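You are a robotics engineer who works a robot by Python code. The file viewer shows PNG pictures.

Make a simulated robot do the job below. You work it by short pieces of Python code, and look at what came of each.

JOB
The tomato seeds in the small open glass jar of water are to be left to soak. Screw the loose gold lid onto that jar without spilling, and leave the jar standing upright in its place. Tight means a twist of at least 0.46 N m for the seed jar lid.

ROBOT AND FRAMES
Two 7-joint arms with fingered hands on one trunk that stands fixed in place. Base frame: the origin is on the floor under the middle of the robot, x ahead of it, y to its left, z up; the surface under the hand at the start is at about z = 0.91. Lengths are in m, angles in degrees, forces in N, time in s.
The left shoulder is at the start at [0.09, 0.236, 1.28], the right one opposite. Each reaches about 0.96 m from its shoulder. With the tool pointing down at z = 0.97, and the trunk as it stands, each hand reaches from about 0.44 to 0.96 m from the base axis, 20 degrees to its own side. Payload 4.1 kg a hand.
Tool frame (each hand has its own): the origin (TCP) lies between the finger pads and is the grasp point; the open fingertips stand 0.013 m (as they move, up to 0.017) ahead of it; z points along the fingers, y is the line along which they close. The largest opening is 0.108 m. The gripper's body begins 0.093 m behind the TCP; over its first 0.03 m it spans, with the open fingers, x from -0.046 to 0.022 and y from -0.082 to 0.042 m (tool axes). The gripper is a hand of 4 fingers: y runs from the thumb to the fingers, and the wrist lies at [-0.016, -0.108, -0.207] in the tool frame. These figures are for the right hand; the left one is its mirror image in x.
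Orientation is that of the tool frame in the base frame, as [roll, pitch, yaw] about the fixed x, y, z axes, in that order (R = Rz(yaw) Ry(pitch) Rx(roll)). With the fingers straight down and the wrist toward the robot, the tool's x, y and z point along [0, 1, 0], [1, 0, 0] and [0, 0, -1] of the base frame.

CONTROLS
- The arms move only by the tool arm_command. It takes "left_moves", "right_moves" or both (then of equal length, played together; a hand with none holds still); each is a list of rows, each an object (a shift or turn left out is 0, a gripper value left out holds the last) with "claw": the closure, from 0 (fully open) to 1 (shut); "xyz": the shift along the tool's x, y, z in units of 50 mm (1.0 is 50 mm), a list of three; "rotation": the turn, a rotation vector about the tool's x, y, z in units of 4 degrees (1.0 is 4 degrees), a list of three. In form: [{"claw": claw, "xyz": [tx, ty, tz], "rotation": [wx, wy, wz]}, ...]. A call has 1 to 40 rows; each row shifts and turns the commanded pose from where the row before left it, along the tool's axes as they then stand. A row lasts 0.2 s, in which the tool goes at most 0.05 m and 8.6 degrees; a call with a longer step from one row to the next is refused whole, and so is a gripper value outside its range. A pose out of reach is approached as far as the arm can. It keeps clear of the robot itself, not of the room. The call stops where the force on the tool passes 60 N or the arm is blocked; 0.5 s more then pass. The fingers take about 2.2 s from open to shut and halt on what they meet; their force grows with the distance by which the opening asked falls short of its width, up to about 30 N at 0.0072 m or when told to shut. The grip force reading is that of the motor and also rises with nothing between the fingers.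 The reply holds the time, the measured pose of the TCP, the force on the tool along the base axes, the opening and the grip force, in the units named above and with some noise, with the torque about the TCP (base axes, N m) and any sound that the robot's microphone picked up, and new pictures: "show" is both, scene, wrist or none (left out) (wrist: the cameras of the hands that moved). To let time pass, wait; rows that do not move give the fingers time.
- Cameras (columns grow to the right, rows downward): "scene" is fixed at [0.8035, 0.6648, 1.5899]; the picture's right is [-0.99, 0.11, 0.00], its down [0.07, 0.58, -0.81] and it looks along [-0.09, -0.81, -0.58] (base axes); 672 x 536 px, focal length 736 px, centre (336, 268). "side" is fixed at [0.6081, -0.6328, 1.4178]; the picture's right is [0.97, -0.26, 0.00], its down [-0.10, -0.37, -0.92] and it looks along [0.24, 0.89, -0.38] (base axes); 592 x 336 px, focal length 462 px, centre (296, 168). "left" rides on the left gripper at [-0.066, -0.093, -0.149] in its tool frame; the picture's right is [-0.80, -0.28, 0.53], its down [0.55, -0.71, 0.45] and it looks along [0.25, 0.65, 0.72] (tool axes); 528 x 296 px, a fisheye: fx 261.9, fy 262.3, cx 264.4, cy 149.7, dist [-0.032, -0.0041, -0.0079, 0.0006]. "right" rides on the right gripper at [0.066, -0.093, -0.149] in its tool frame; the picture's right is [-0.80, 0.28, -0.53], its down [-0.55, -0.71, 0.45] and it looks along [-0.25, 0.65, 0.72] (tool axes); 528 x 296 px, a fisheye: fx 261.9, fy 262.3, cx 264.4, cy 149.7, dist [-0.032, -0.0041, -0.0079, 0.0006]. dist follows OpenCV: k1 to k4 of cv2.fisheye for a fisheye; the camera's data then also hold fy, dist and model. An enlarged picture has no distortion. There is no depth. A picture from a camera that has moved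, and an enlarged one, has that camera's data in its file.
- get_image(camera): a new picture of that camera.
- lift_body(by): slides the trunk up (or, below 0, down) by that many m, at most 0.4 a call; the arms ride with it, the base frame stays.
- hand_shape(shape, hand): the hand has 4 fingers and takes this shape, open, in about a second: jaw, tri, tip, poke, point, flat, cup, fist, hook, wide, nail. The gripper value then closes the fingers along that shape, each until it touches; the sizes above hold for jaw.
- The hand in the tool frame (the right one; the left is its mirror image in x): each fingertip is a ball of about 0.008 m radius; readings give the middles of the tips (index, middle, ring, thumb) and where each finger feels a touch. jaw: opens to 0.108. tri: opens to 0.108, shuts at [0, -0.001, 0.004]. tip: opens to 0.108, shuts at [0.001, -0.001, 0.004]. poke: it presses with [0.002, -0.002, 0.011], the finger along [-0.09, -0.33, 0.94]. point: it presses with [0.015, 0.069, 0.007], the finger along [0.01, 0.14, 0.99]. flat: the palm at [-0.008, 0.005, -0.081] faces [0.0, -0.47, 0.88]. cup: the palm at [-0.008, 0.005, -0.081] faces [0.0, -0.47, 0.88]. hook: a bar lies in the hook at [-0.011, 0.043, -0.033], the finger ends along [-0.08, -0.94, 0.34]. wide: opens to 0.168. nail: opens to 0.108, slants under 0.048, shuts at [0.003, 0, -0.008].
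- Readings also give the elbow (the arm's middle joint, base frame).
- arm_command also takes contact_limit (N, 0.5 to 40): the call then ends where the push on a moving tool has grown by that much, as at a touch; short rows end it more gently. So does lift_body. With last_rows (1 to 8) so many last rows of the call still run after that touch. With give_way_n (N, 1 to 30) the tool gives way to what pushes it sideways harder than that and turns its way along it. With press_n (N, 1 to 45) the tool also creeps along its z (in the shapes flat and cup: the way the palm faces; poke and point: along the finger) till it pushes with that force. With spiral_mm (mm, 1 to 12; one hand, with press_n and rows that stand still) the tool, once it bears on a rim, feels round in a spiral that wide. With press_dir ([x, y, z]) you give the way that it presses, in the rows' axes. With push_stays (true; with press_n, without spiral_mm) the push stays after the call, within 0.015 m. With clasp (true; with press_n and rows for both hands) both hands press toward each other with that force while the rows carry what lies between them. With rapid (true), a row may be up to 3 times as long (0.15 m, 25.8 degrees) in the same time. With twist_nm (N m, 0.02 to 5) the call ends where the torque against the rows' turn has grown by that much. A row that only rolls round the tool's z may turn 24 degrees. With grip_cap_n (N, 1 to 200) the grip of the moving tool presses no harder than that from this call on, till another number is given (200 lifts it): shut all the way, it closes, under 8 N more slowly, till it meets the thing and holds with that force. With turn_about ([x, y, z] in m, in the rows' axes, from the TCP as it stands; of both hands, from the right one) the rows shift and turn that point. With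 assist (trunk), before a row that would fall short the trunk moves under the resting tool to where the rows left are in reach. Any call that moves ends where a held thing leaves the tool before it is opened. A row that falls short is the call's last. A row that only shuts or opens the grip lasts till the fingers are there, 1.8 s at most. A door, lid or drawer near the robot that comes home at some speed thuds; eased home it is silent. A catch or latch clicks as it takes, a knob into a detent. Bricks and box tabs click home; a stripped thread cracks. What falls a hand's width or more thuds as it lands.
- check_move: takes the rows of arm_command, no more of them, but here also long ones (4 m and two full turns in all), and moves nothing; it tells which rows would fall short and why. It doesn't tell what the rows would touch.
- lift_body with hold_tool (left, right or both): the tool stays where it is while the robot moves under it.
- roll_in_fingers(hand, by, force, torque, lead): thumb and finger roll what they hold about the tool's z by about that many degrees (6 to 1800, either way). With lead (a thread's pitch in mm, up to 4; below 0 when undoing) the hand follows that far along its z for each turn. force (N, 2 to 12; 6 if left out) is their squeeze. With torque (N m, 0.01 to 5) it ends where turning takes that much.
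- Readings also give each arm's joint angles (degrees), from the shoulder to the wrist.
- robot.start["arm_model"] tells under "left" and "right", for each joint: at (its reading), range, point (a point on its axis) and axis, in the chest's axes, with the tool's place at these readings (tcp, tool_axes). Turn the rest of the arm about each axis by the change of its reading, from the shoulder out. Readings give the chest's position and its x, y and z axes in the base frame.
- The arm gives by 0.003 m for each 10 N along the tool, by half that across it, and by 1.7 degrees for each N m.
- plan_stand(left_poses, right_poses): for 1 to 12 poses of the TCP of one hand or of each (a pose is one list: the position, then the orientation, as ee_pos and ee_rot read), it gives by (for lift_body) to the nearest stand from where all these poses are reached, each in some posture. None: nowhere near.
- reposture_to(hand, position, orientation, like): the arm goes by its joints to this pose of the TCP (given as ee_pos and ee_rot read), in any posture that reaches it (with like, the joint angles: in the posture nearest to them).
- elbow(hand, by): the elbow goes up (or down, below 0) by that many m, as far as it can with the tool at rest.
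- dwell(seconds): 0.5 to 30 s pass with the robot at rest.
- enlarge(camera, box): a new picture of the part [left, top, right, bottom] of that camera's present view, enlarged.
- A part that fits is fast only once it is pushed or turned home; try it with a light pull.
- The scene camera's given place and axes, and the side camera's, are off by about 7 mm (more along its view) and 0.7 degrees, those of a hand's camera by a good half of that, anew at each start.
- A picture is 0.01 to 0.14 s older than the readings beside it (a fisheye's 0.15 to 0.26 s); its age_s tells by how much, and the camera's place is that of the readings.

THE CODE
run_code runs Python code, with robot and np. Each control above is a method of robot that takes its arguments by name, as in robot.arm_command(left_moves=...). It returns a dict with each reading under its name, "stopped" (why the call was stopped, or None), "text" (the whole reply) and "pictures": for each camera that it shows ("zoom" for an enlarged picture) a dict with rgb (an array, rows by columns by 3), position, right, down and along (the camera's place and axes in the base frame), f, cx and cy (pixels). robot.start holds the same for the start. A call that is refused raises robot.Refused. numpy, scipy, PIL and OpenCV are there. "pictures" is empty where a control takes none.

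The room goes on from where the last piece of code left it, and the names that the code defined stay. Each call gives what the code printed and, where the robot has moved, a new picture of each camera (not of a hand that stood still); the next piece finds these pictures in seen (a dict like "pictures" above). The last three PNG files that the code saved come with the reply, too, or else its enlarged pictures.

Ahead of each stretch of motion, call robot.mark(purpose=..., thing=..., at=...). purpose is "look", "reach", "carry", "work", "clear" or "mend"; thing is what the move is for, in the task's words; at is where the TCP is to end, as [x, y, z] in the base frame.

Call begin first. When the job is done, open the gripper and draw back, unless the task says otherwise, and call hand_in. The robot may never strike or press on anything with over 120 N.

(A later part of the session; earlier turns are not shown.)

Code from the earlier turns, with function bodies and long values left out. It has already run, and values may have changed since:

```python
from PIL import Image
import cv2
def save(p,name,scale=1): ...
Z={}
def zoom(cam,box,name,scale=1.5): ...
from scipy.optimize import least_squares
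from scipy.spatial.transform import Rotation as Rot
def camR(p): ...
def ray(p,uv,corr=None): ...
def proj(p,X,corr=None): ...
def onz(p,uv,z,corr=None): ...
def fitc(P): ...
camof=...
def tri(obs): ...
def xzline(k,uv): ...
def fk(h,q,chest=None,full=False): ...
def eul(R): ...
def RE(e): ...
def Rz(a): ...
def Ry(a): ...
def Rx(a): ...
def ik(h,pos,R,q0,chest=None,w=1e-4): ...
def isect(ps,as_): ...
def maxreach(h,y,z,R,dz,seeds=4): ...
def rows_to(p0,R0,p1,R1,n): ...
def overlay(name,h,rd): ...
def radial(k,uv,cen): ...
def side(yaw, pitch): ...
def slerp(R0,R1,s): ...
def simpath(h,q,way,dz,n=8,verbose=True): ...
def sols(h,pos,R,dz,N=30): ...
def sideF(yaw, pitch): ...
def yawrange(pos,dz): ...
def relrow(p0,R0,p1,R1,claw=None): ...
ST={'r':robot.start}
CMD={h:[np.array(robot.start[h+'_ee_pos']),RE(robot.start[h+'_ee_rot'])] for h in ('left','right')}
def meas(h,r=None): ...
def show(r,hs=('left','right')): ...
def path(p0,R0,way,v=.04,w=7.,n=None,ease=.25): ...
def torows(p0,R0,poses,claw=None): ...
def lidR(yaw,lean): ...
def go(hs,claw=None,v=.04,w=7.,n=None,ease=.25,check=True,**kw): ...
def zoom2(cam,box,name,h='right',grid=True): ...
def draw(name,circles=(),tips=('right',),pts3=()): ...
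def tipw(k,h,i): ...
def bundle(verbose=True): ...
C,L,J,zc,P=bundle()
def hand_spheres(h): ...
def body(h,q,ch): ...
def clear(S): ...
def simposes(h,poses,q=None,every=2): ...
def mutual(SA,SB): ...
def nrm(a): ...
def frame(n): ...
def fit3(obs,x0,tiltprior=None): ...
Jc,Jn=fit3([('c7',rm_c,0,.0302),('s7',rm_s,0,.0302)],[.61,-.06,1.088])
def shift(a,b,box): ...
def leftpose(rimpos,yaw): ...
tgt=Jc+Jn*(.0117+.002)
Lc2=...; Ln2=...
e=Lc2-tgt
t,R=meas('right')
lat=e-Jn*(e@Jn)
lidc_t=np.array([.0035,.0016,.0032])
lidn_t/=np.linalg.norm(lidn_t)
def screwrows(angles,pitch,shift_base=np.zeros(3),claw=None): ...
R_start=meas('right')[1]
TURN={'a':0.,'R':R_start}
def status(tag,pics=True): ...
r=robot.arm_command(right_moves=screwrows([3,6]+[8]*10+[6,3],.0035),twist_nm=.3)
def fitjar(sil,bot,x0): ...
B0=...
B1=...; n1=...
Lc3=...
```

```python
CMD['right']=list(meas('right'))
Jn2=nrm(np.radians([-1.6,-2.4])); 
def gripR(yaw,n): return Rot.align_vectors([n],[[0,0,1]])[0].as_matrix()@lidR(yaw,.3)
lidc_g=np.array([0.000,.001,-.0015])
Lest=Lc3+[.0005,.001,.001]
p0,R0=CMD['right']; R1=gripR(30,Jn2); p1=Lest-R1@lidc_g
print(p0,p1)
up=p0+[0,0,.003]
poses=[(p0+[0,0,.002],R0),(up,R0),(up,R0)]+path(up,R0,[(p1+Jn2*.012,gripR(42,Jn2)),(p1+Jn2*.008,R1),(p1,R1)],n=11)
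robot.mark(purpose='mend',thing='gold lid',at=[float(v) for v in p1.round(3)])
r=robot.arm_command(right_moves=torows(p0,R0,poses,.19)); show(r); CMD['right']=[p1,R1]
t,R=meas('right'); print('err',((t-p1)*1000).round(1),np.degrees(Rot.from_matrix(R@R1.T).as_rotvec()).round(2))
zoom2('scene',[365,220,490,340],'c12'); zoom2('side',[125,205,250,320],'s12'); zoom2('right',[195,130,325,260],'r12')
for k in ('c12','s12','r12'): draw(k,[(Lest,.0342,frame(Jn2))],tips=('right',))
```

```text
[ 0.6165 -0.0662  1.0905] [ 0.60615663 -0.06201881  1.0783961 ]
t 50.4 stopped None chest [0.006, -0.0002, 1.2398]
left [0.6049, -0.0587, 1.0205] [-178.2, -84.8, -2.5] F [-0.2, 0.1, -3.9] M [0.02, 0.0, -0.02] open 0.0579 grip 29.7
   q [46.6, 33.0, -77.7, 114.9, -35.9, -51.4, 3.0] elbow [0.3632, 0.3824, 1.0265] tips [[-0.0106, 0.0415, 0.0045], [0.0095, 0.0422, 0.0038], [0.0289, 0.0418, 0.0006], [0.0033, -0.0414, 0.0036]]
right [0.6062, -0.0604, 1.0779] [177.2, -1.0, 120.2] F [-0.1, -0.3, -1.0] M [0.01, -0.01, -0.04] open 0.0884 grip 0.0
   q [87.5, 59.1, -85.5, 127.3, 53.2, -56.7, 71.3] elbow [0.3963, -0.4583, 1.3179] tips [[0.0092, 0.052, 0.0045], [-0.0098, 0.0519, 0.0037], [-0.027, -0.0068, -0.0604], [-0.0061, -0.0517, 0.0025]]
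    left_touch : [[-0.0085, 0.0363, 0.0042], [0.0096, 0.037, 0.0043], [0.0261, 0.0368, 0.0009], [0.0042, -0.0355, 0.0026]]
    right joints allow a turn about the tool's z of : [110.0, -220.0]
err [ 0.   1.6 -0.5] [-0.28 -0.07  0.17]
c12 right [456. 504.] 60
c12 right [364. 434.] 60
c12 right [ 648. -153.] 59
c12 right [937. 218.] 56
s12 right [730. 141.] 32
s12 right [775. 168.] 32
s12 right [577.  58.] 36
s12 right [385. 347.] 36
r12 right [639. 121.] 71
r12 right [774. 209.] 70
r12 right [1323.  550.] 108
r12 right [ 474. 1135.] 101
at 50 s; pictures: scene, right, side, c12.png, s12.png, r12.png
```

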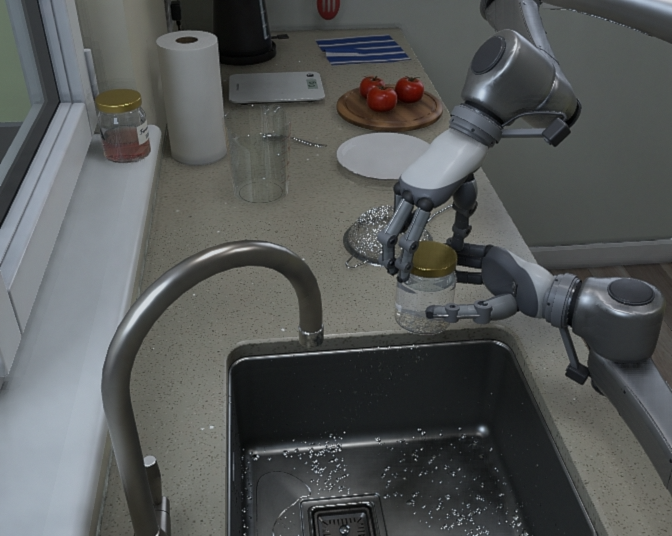

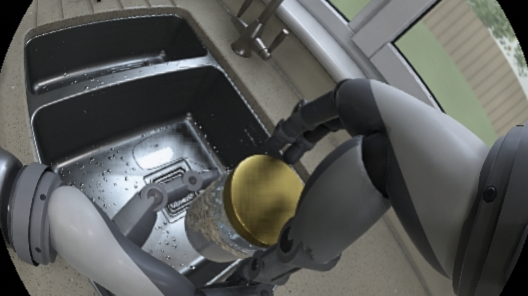

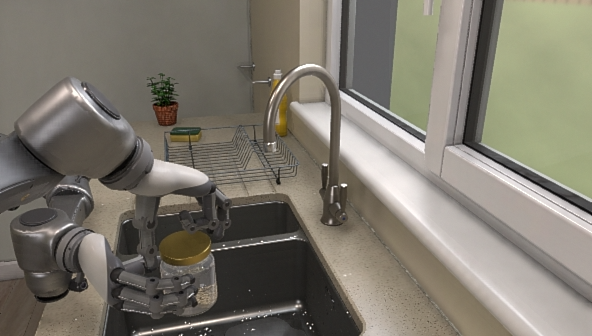

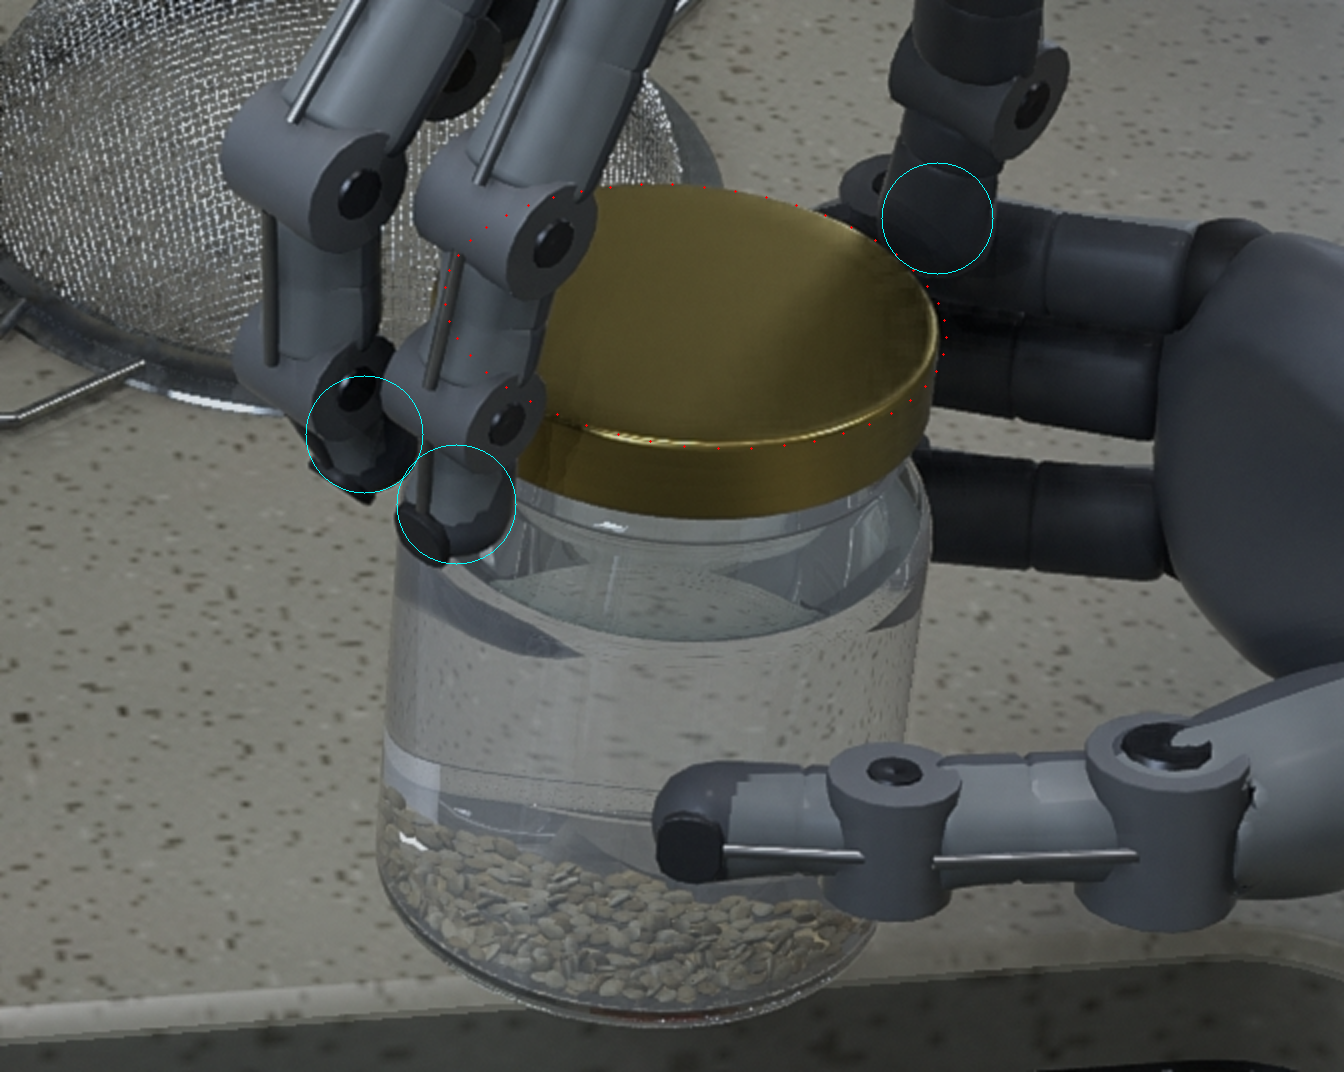

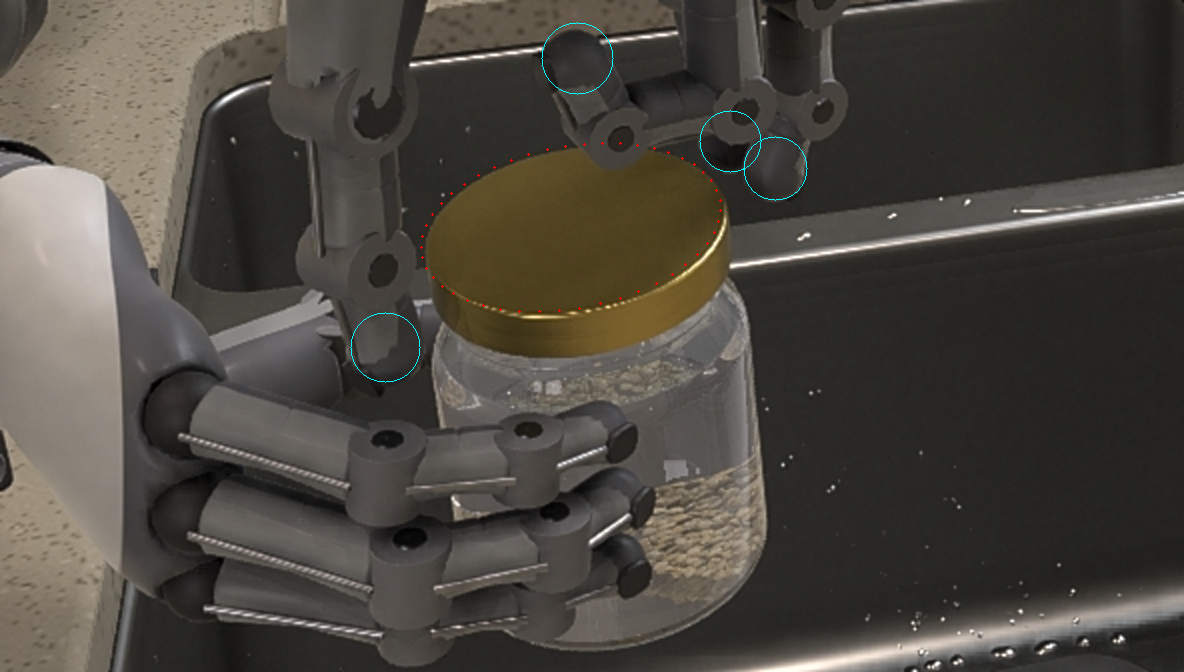

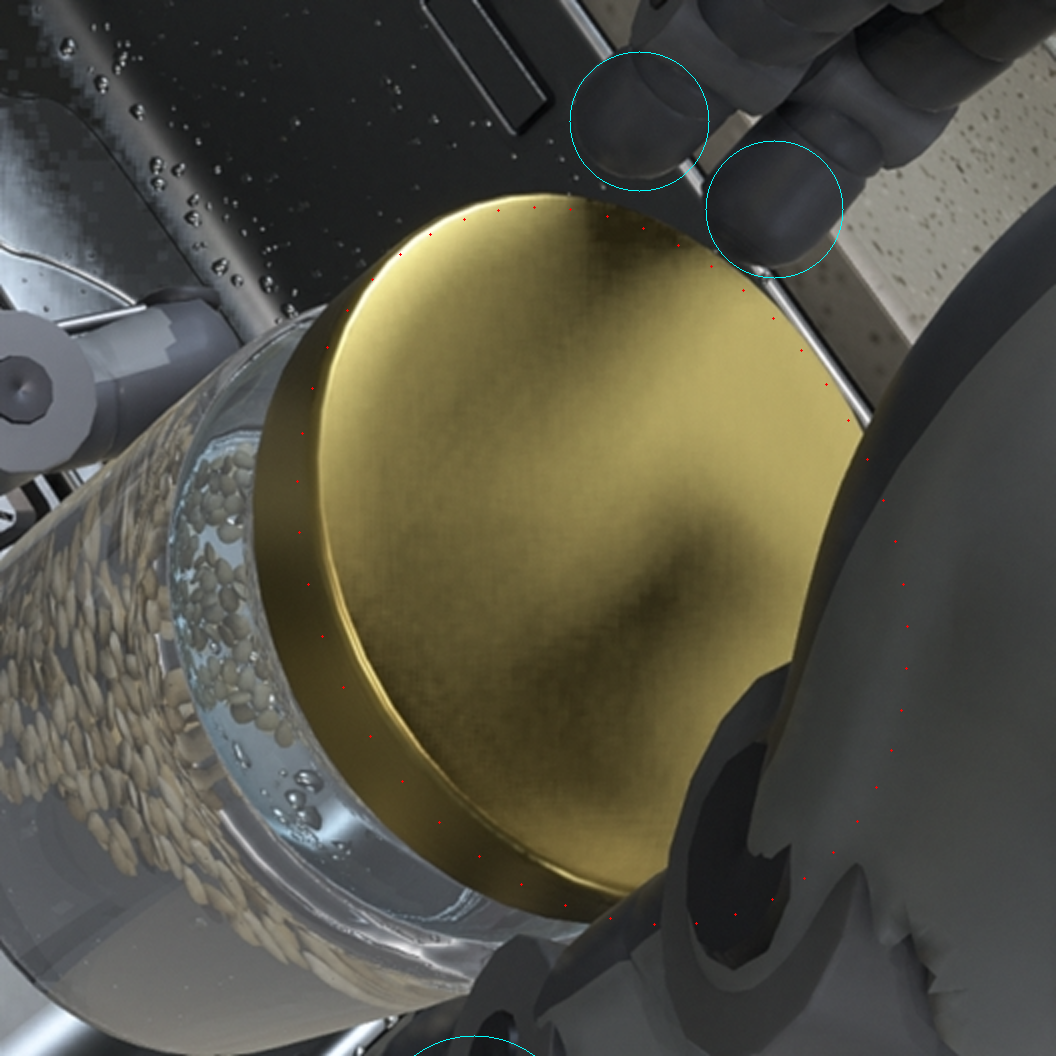

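```python
Lc4,Ln4=fit3([('c12',[(600,187),(670,183),(750,193),(820,215),(880,248),(925,290),(937,335),(915,385),(860,422),(790,441),(720,445),(650,441),(590,429)],0,.0342),
('c12',[(525,483),(600,508),(700,519),(790,514),(860,492),(915,450)],-.0117,.0344),
('s12',[(427,255),(440,213),(490,174),(560,151),(660,153),(710,180),(728,215),(710,255),(660,294),(590,314),(530,317),(475,307),(440,284)],0,.0342),
('s12',[(437,315),(475,345),(540,357),(610,349),(680,319),(722,277)],-.0117,.0344)],tgt)
t,R=meas('right'); print('fixed cams: in tool',(R.T@(Lc4-t)).round(4),(R.T@Ln4).round(4))
c_,n_=fit3([('r12',[(320,450),(335,350),(380,265),(440,215),(530,194),(620,207),(720,255),(800,335),(855,420),(325,550),(355,650),(410,745),(480,820),(550,867),(620,891)],0,.0342),
('r12',[(254,520),(275,630),(330,745),(410,840),(500,900),(580,922)],-.0117,.0344)],tgt)
print('hand cam: in tool',(R.T@(c_-t)).round(4),(R.T@n_).round(4))
for f in r['right_fingertips']: print((frame(Ln4).T@(t+R@np.array(f)-Lc4)).round(4))
```

```text
c [ 0.608  -0.0628  1.0793] tilt deg (n_x,n_y) [-0.86 -2.67] rms mm 0.35 sd [0.09 0.11 0.07] [0.25 0.17]
fixed cams: in tool [-0.0029  0.0004 -0.0015] [-0.0153  0.0125 -0.9998]
c [ 0.61   -0.0607  1.079 ] tilt deg (n_x,n_y) [-0.5  -3.41] rms mm 0.23 sd [0.47 0.13 0.67] [0.45 0.66]
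hand cam: in tool [-0.0022  0.0032 -0.001 ] [-0.0295  0.0115 -0.9995]
[ 0.0386  0.0364 -0.0055]
[ 0.0481  0.0199 -0.0044]
[ 0.0048 -0.024   0.0592]
[-0.0433 -0.029  -0.0046]
at 50 s; pictures: none, as the robot has not moved
```

```python
p0,R0=CMD['right']
dR=Rot.align_vectors([[-.019,.012,-1]],[[0,.005,-1]])[0].as_matrix()
p1=p0+R0@[-.0022,.0003,.0003]; R1=R0@dR
rows=torows(p0,R0,[((p0+p1)/2,slerp(R0,R1,.5)),(p1,R1)],[.24,.29])+[{'claw':.35},{'claw':.4},{'claw':1.0},{},{}]
robot.mark(purpose='work',thing='gold lid',at=[float(v) for v in p1.round(3)])
r=robot.arm_command(right_moves=rows,grip_cap_n=30); show(r); CMD['right']=[p1,R1]
zoom2('right',[195,130,325,260],'r13'); zoom2('scene',[365,220,490,340],'c13'); zoom2('side',[125,205,250,320],'s13')
for k in ('c13','s13','r13'): draw(k,[(Lc4,.0342,frame(Ln4))],tips=('right',))
```

```text
t 52.9 stopped None chest [0.0061, -0.0002, 1.2398]
left [0.6053, -0.059, 1.0207] [179.9, -84.8, -0.5] F [0.9, 0.8, -3.8] M [-0.01, 0.05, 0.05] open 0.0578 grip 30.9
   q [46.7, 33.0, -77.6, 114.8, -35.8, -51.4, 3.0] elbow [0.3647, 0.3836, 1.0238] tips [[-0.0099, 0.04, 0.0046], [0.0095, 0.0422, 0.0038], [0.0289, 0.0418, 0.0006], [0.0033, -0.0414, 0.0036]]
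right [0.6075, -0.0625, 1.0776] [177.9, -2.0, 120.2] F [-1.5, -1.2, -0.5] M [-0.02, 0.08, -0.01] open 0.0564 grip 30.2
   q [87.6, 59.5, -85.3, 126.6, 55.1, -55.7, 70.4] elbow [0.3937, -0.46, 1.3226] tips [[0.0096, 0.0398, 0.0038], [-0.0098, 0.0404, 0.0039], [-0.0261, -0.0064, -0.0699], [-0.0038, -0.0376, 0.0035]]
    left_mean force : [1.12, 0.75, -3.64]
    left_touch : [[-0.0087, 0.0359, 0.0041], [0.0103, 0.0364, 0.004], [0.0256, 0.037, 0.0008], [0.0039, -0.0367, 0.0029]]
    right_mean force : [-1.35, -0.89, -0.01]
    right_touch : [[0.008, 0.0363, 0.0041], [-0.0094, 0.0359, 0.0046], None, [-0.0037, -0.0332, 0.0032]]
    right joints allow a turn about the tool's z of : [110.0, -220.0]
c13 right [515. 468.] 60
c13 right [416. 407.] 59
c13 right [ 633. -217.] 59
c13 right [864. 251.] 57
s13 right [694. 164.] 32
s13 right [743. 195.] 33
s13 right [584.  25.] 37
s13 right [443. 322.] 35
r13 right [614. 196.] 74
r13 right [754. 287.] 72
r13 right [1428.  498.] 114
r13 right [502. 950.] 95
at 53 s; pictures: scene, right, side, c13.png, s13.png, r13.png
```

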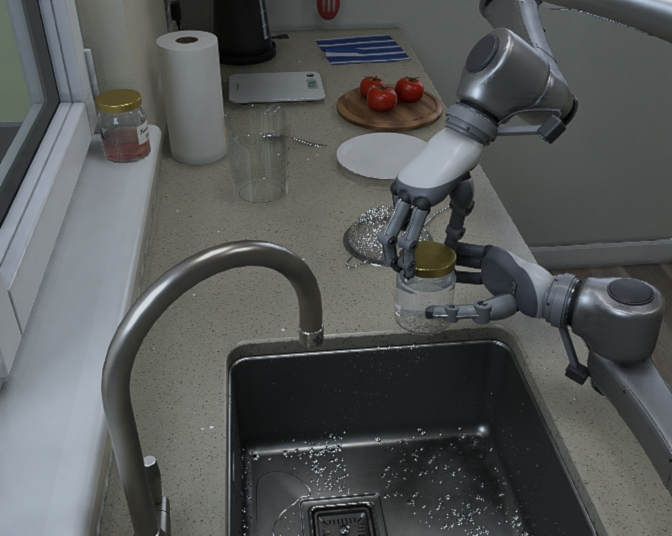

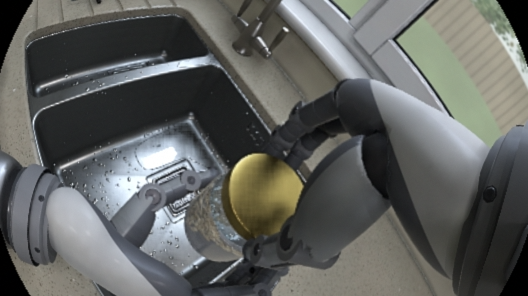

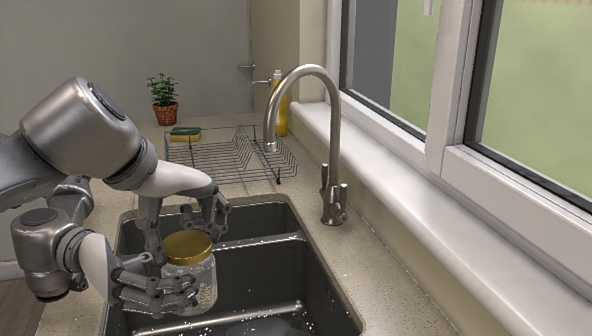

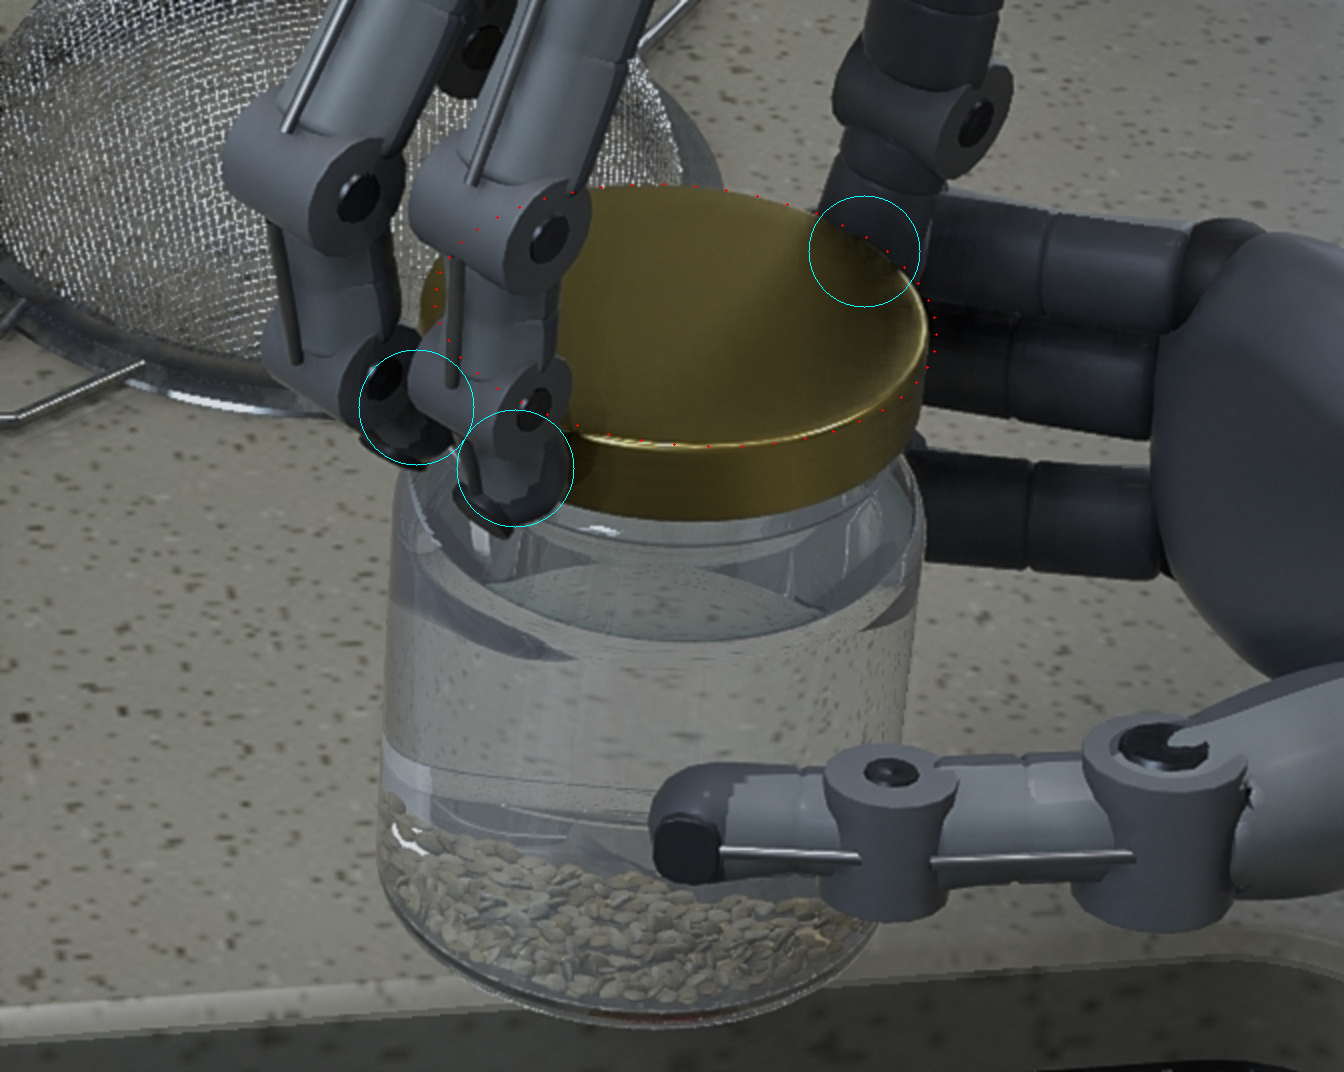

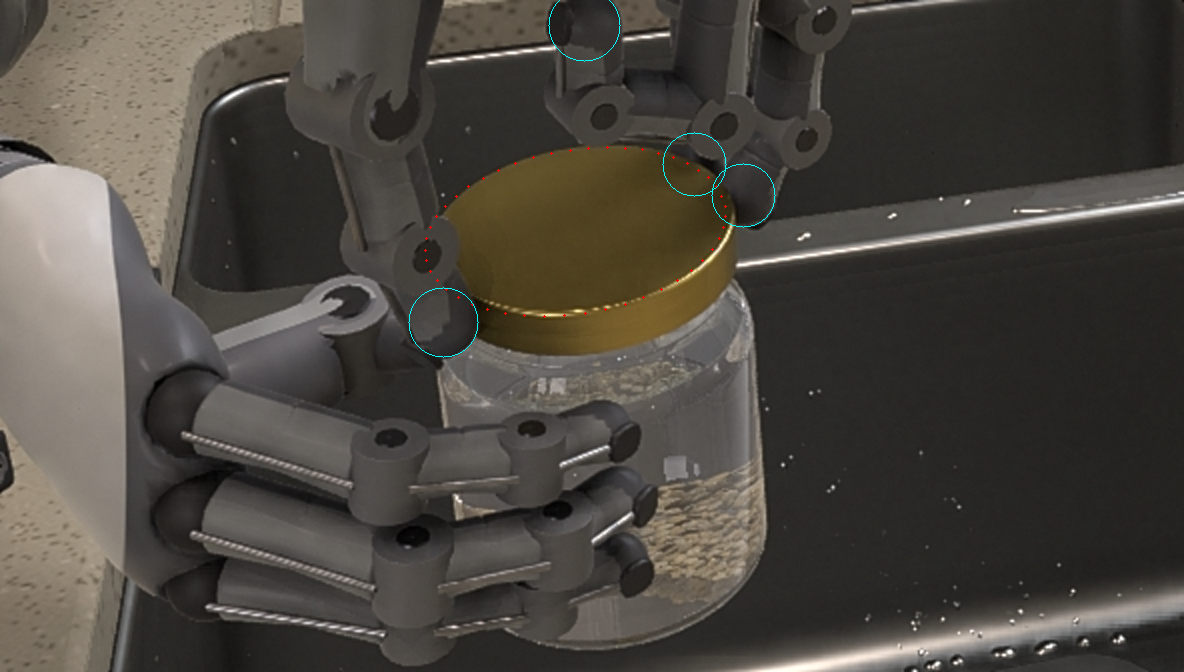

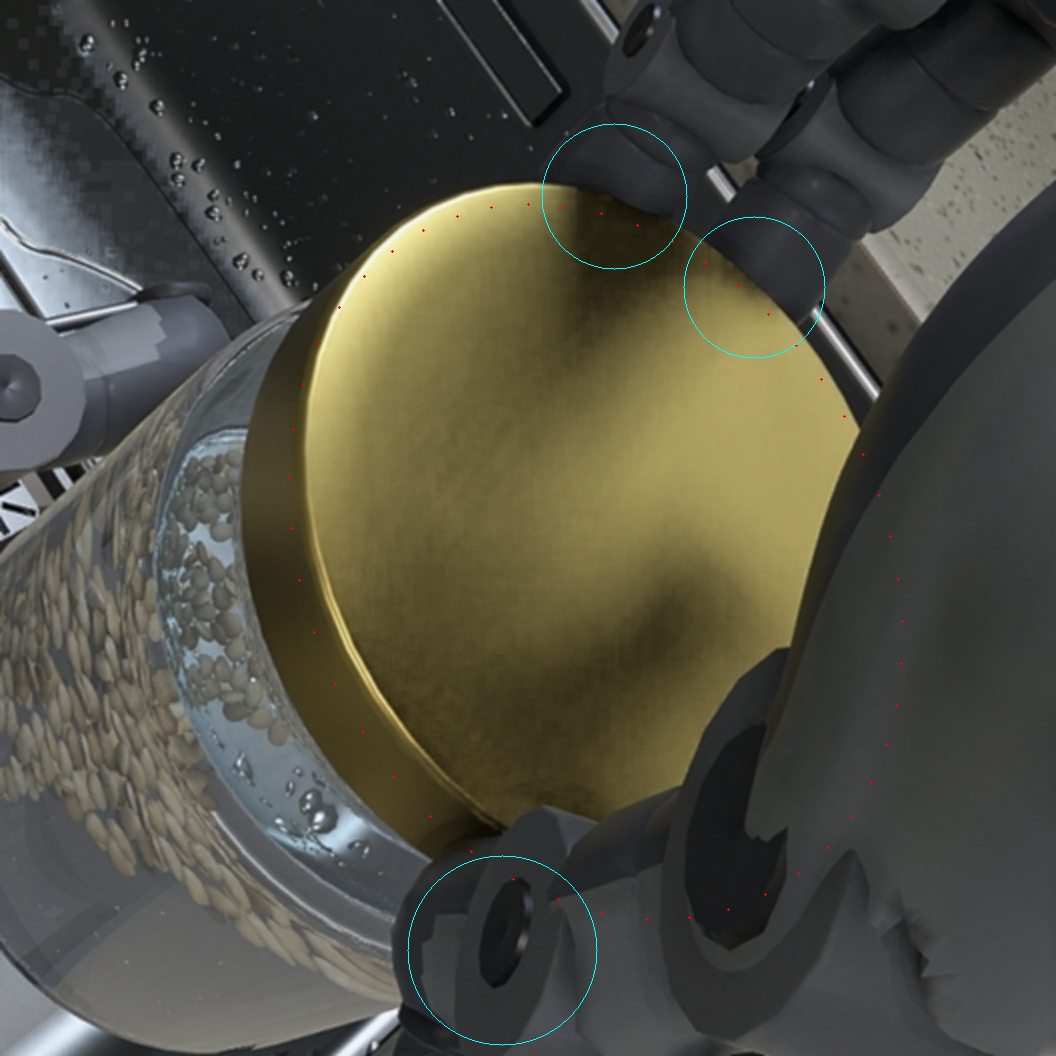

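```python
t,R=meas('right'); Jn=nrm(np.radians([-.2,-2.5])); lidn_t=R.T@Jn; lidc_t=np.array([-.0008,.0018,-.0017]); print(lidn_t.round(3),(R.T@(Lc4+[.0013,.0003,0]-t)).round(4))
Jc_old=Jc.copy(); Jc=B1+Jn*.093
TURN['R']=R
zoom2('left',[200,90,360,260],'l7')
r=robot.arm_command(right_moves=screwrows([2]+[4]*11+[2],.004),twist_nm=.35); show(r); status('14')
```

```text
[-0.001  0.012 -1.   ] [-0.0008  0.0016 -0.0017]
t 54.0 stopped stopped in row 4 (right hand): the torque grew by the amount asked; the commanded pose is now the measured one chest [0.0049, 0.0001, 1.2399]
left [0.606, -0.0604, 1.0212] [-177.5, -84.6, -3.8] F [1.4, -1.8, -3.2] M [0.08, 0.04, 0.12] open 0.057 grip 30.1
   q [47.0, 33.2, -77.7, 115.0, -35.2, -50.8, 3.0] elbow [0.3646, 0.379, 1.0288] tips [[-0.0099, 0.04, 0.0046], [0.0095, 0.0422, 0.0038], [0.0289, 0.0418, 0.0006], [0.0033, -0.0414, 0.0036]]
right [0.6078, -0.0635, 1.0774] [178.3, -2.3, 115.3] F [-0.2, 0.3, 0.1] M [0.01, 0.03, -0.11] open 0.0556 grip 29.6
   q [88.0, 58.7, -85.4, 127.0, 53.9, -59.1, 75.9] elbow [0.3994, -0.4556, 1.3184] tips [[0.009, 0.0396, 0.0042], [-0.0098, 0.0404, 0.0039], [-0.0273, -0.0053, -0.0707], [-0.0038, -0.0376, 0.0035]]
    left_touch : [[-0.0101, 0.036, 0.0035], [0.0087, 0.037, 0.0045], [0.0266, 0.0377, 0.0017], [0.004, -0.0364, 0.0032]]
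    right_touch : [[0.0082, 0.0347, 0.0034], [-0.0099, 0.0362, 0.0039], None, [-0.0044, -0.0331, 0.0026]]
    right joints allow a turn about the tool's z of : [110.0, -220.0]
    stopped in row 4 (right hand) : the torque grew by the amount asked; the commanded pose is now the measured one
turned 93.3 lid centre [ 0.6098 -0.0635  1.0791] height over rim mm 3.4 axis [ 0.1 -2.6] twist R -0.11 L 0.12
jar in left cam (np.float32(-2.0), np.float32(0.1), 0.85)
at 54 s; pictures: scene, right, side, l14.png, c14.png, s14.png
```

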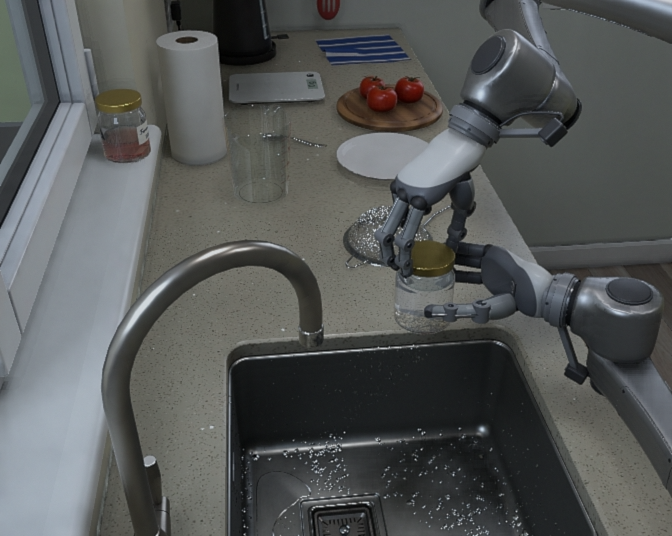

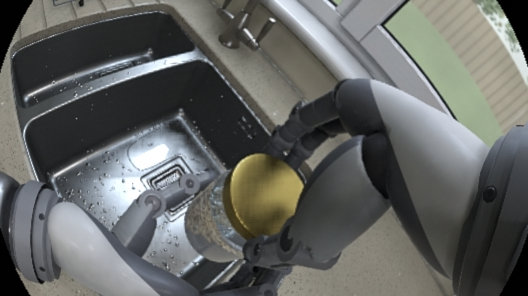

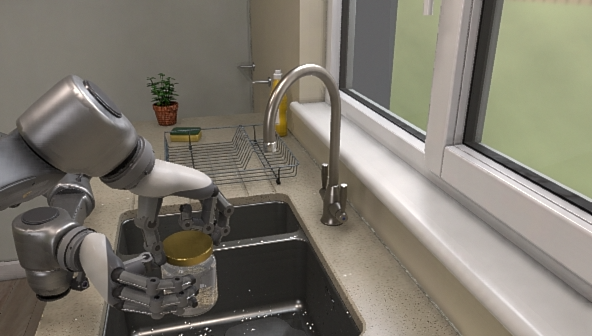

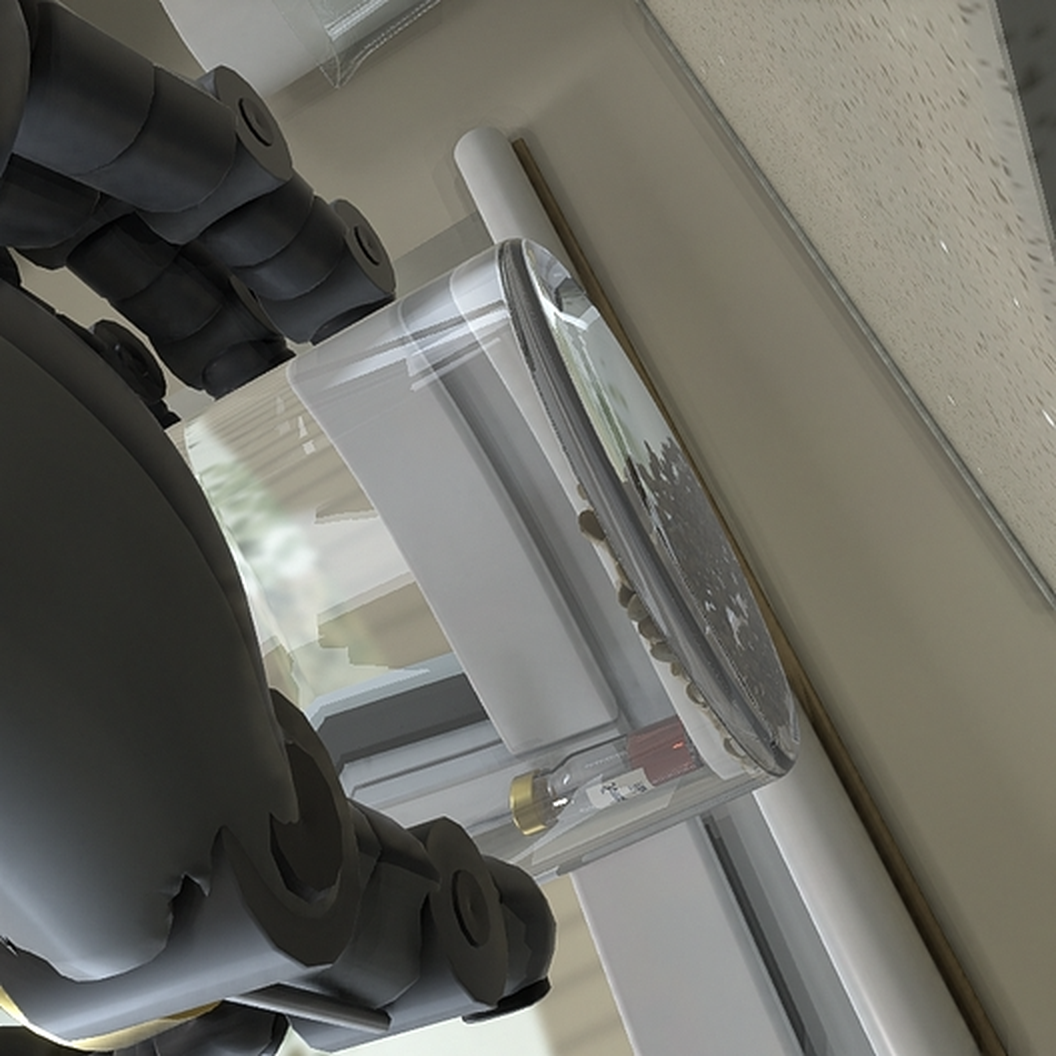

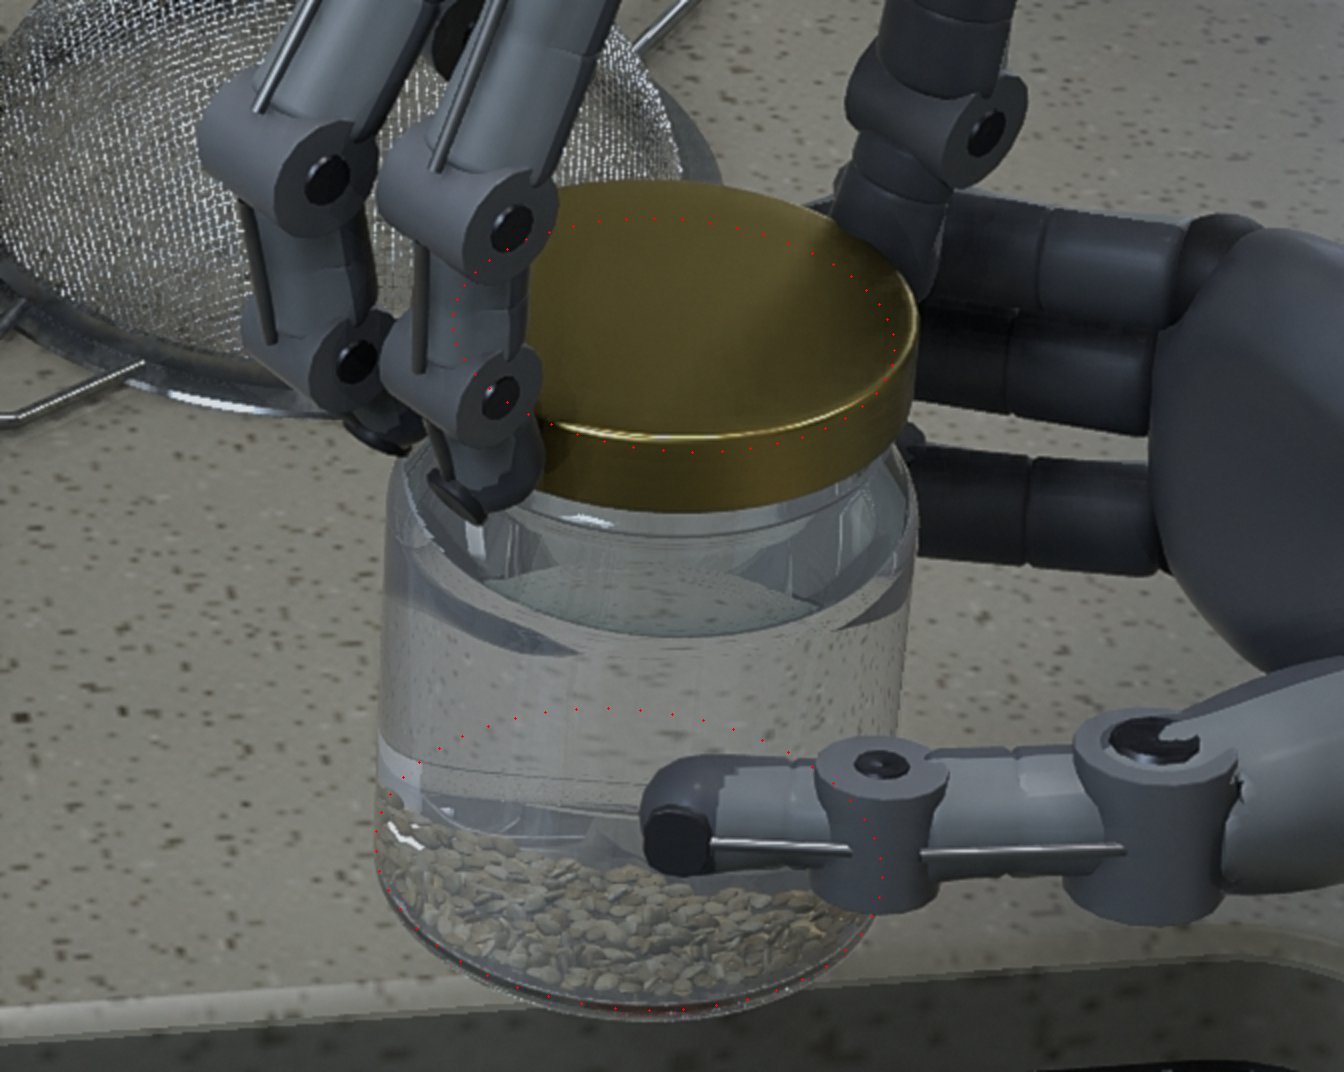

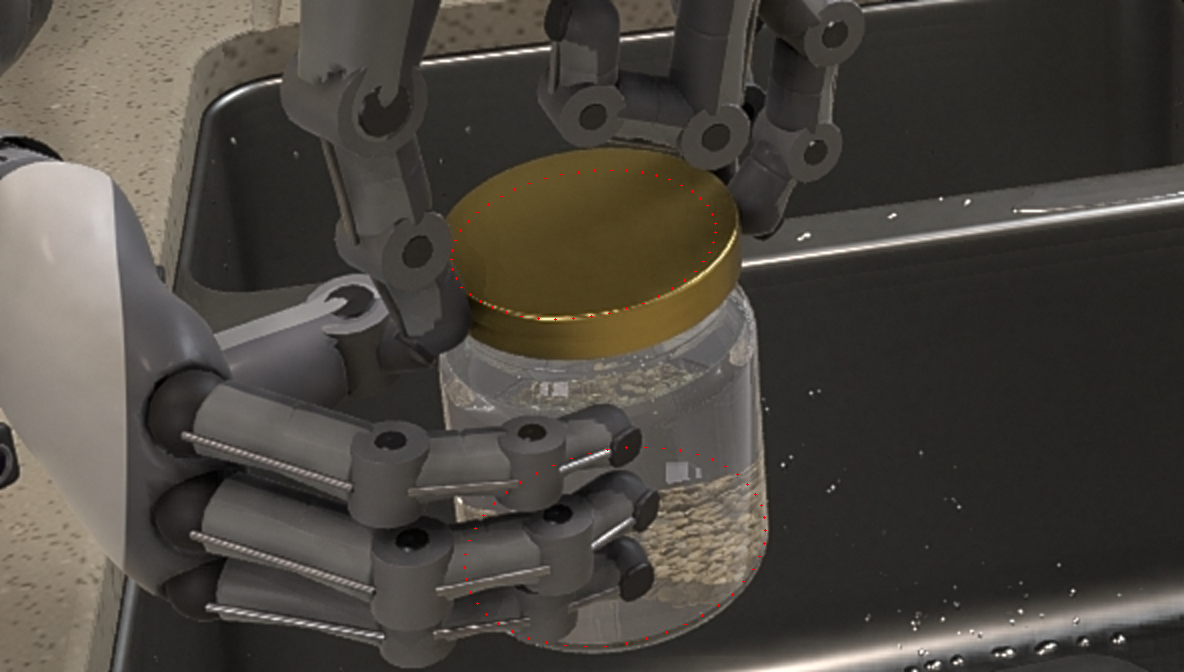

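```python
def unwrap(k,c,n,rad,a0,a1,z0=-.022,z1=.004,px=20000):
    F=frame(n); a=np.radians(np.linspace(a0,a1,1300)); z=np.arange(z1,z0,-1/px*2)
    A,Zz=np.meshgrid(a,z); X=c+np.stack([rad*np.cos(A),rad*np.sin(A),Zz],-1).reshape(-1,3)@F.T
    uv=proj(Z[k],X,C[camof[k]]).reshape(*A.shape,2).astype(np.float32)
    im=cv2.remap(Z[k]['rgb'],uv[...,0],uv[...,1],cv2.INTER_CUBIC)
    im=np.clip((im.astype(float)-40)*1.9,0,255).astype(np.uint8).copy()
    for zz in np.arange(0,z0,-.002): y=int((z1-zz)*px/2); cv2.line(im,(0,y),(14,y),(255,0,0),1); cv2.putText(im,str(int(round(zz*1000))),(16,y+4),0,.35,(255,0,0))
    for aa in range(int(np.ceil(a0/20)*20),int(a1),20): x=int((aa-a0)/(a1-a0)*1300); cv2.putText(im,str(aa),(x,12),0,.4,(255,255,0))
    cv2.putText(im,k,(600,30),0,.6,(0,255,0)); return im
up_=np.array([0,0,1.]); JnO=nrm(np.radians([1.29,-2.27]))
ims=[unwrap('cj',J[:3],up_,.0315,20,185),unwrap('cj',J[:3],up_,.0315,200,365),unwrap('sj',J[:3],up_,.0315,165,330),unwrap('sj',J[:3],up_,.0315,-15,150)]
Image.fromarray(np.vstack(ims)).save('un1.png')
ims=[unwrap('c7',Jc_old,JnO,.0315,-5,160),unwrap('c7',Jc_old,JnO,.0315,175,340),unwrap('s7',Jc_old,JnO,.0315,188,353),unwrap('s7',Jc_old,JnO,.0315,8,173)]
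Image.fromarray(np.vstack(ims)).save('un2.png')
zoom2('scene',[75,80,170,170],'other')
```

```text
at 54 s; pictures: un1.png, un2.png, other.png
```

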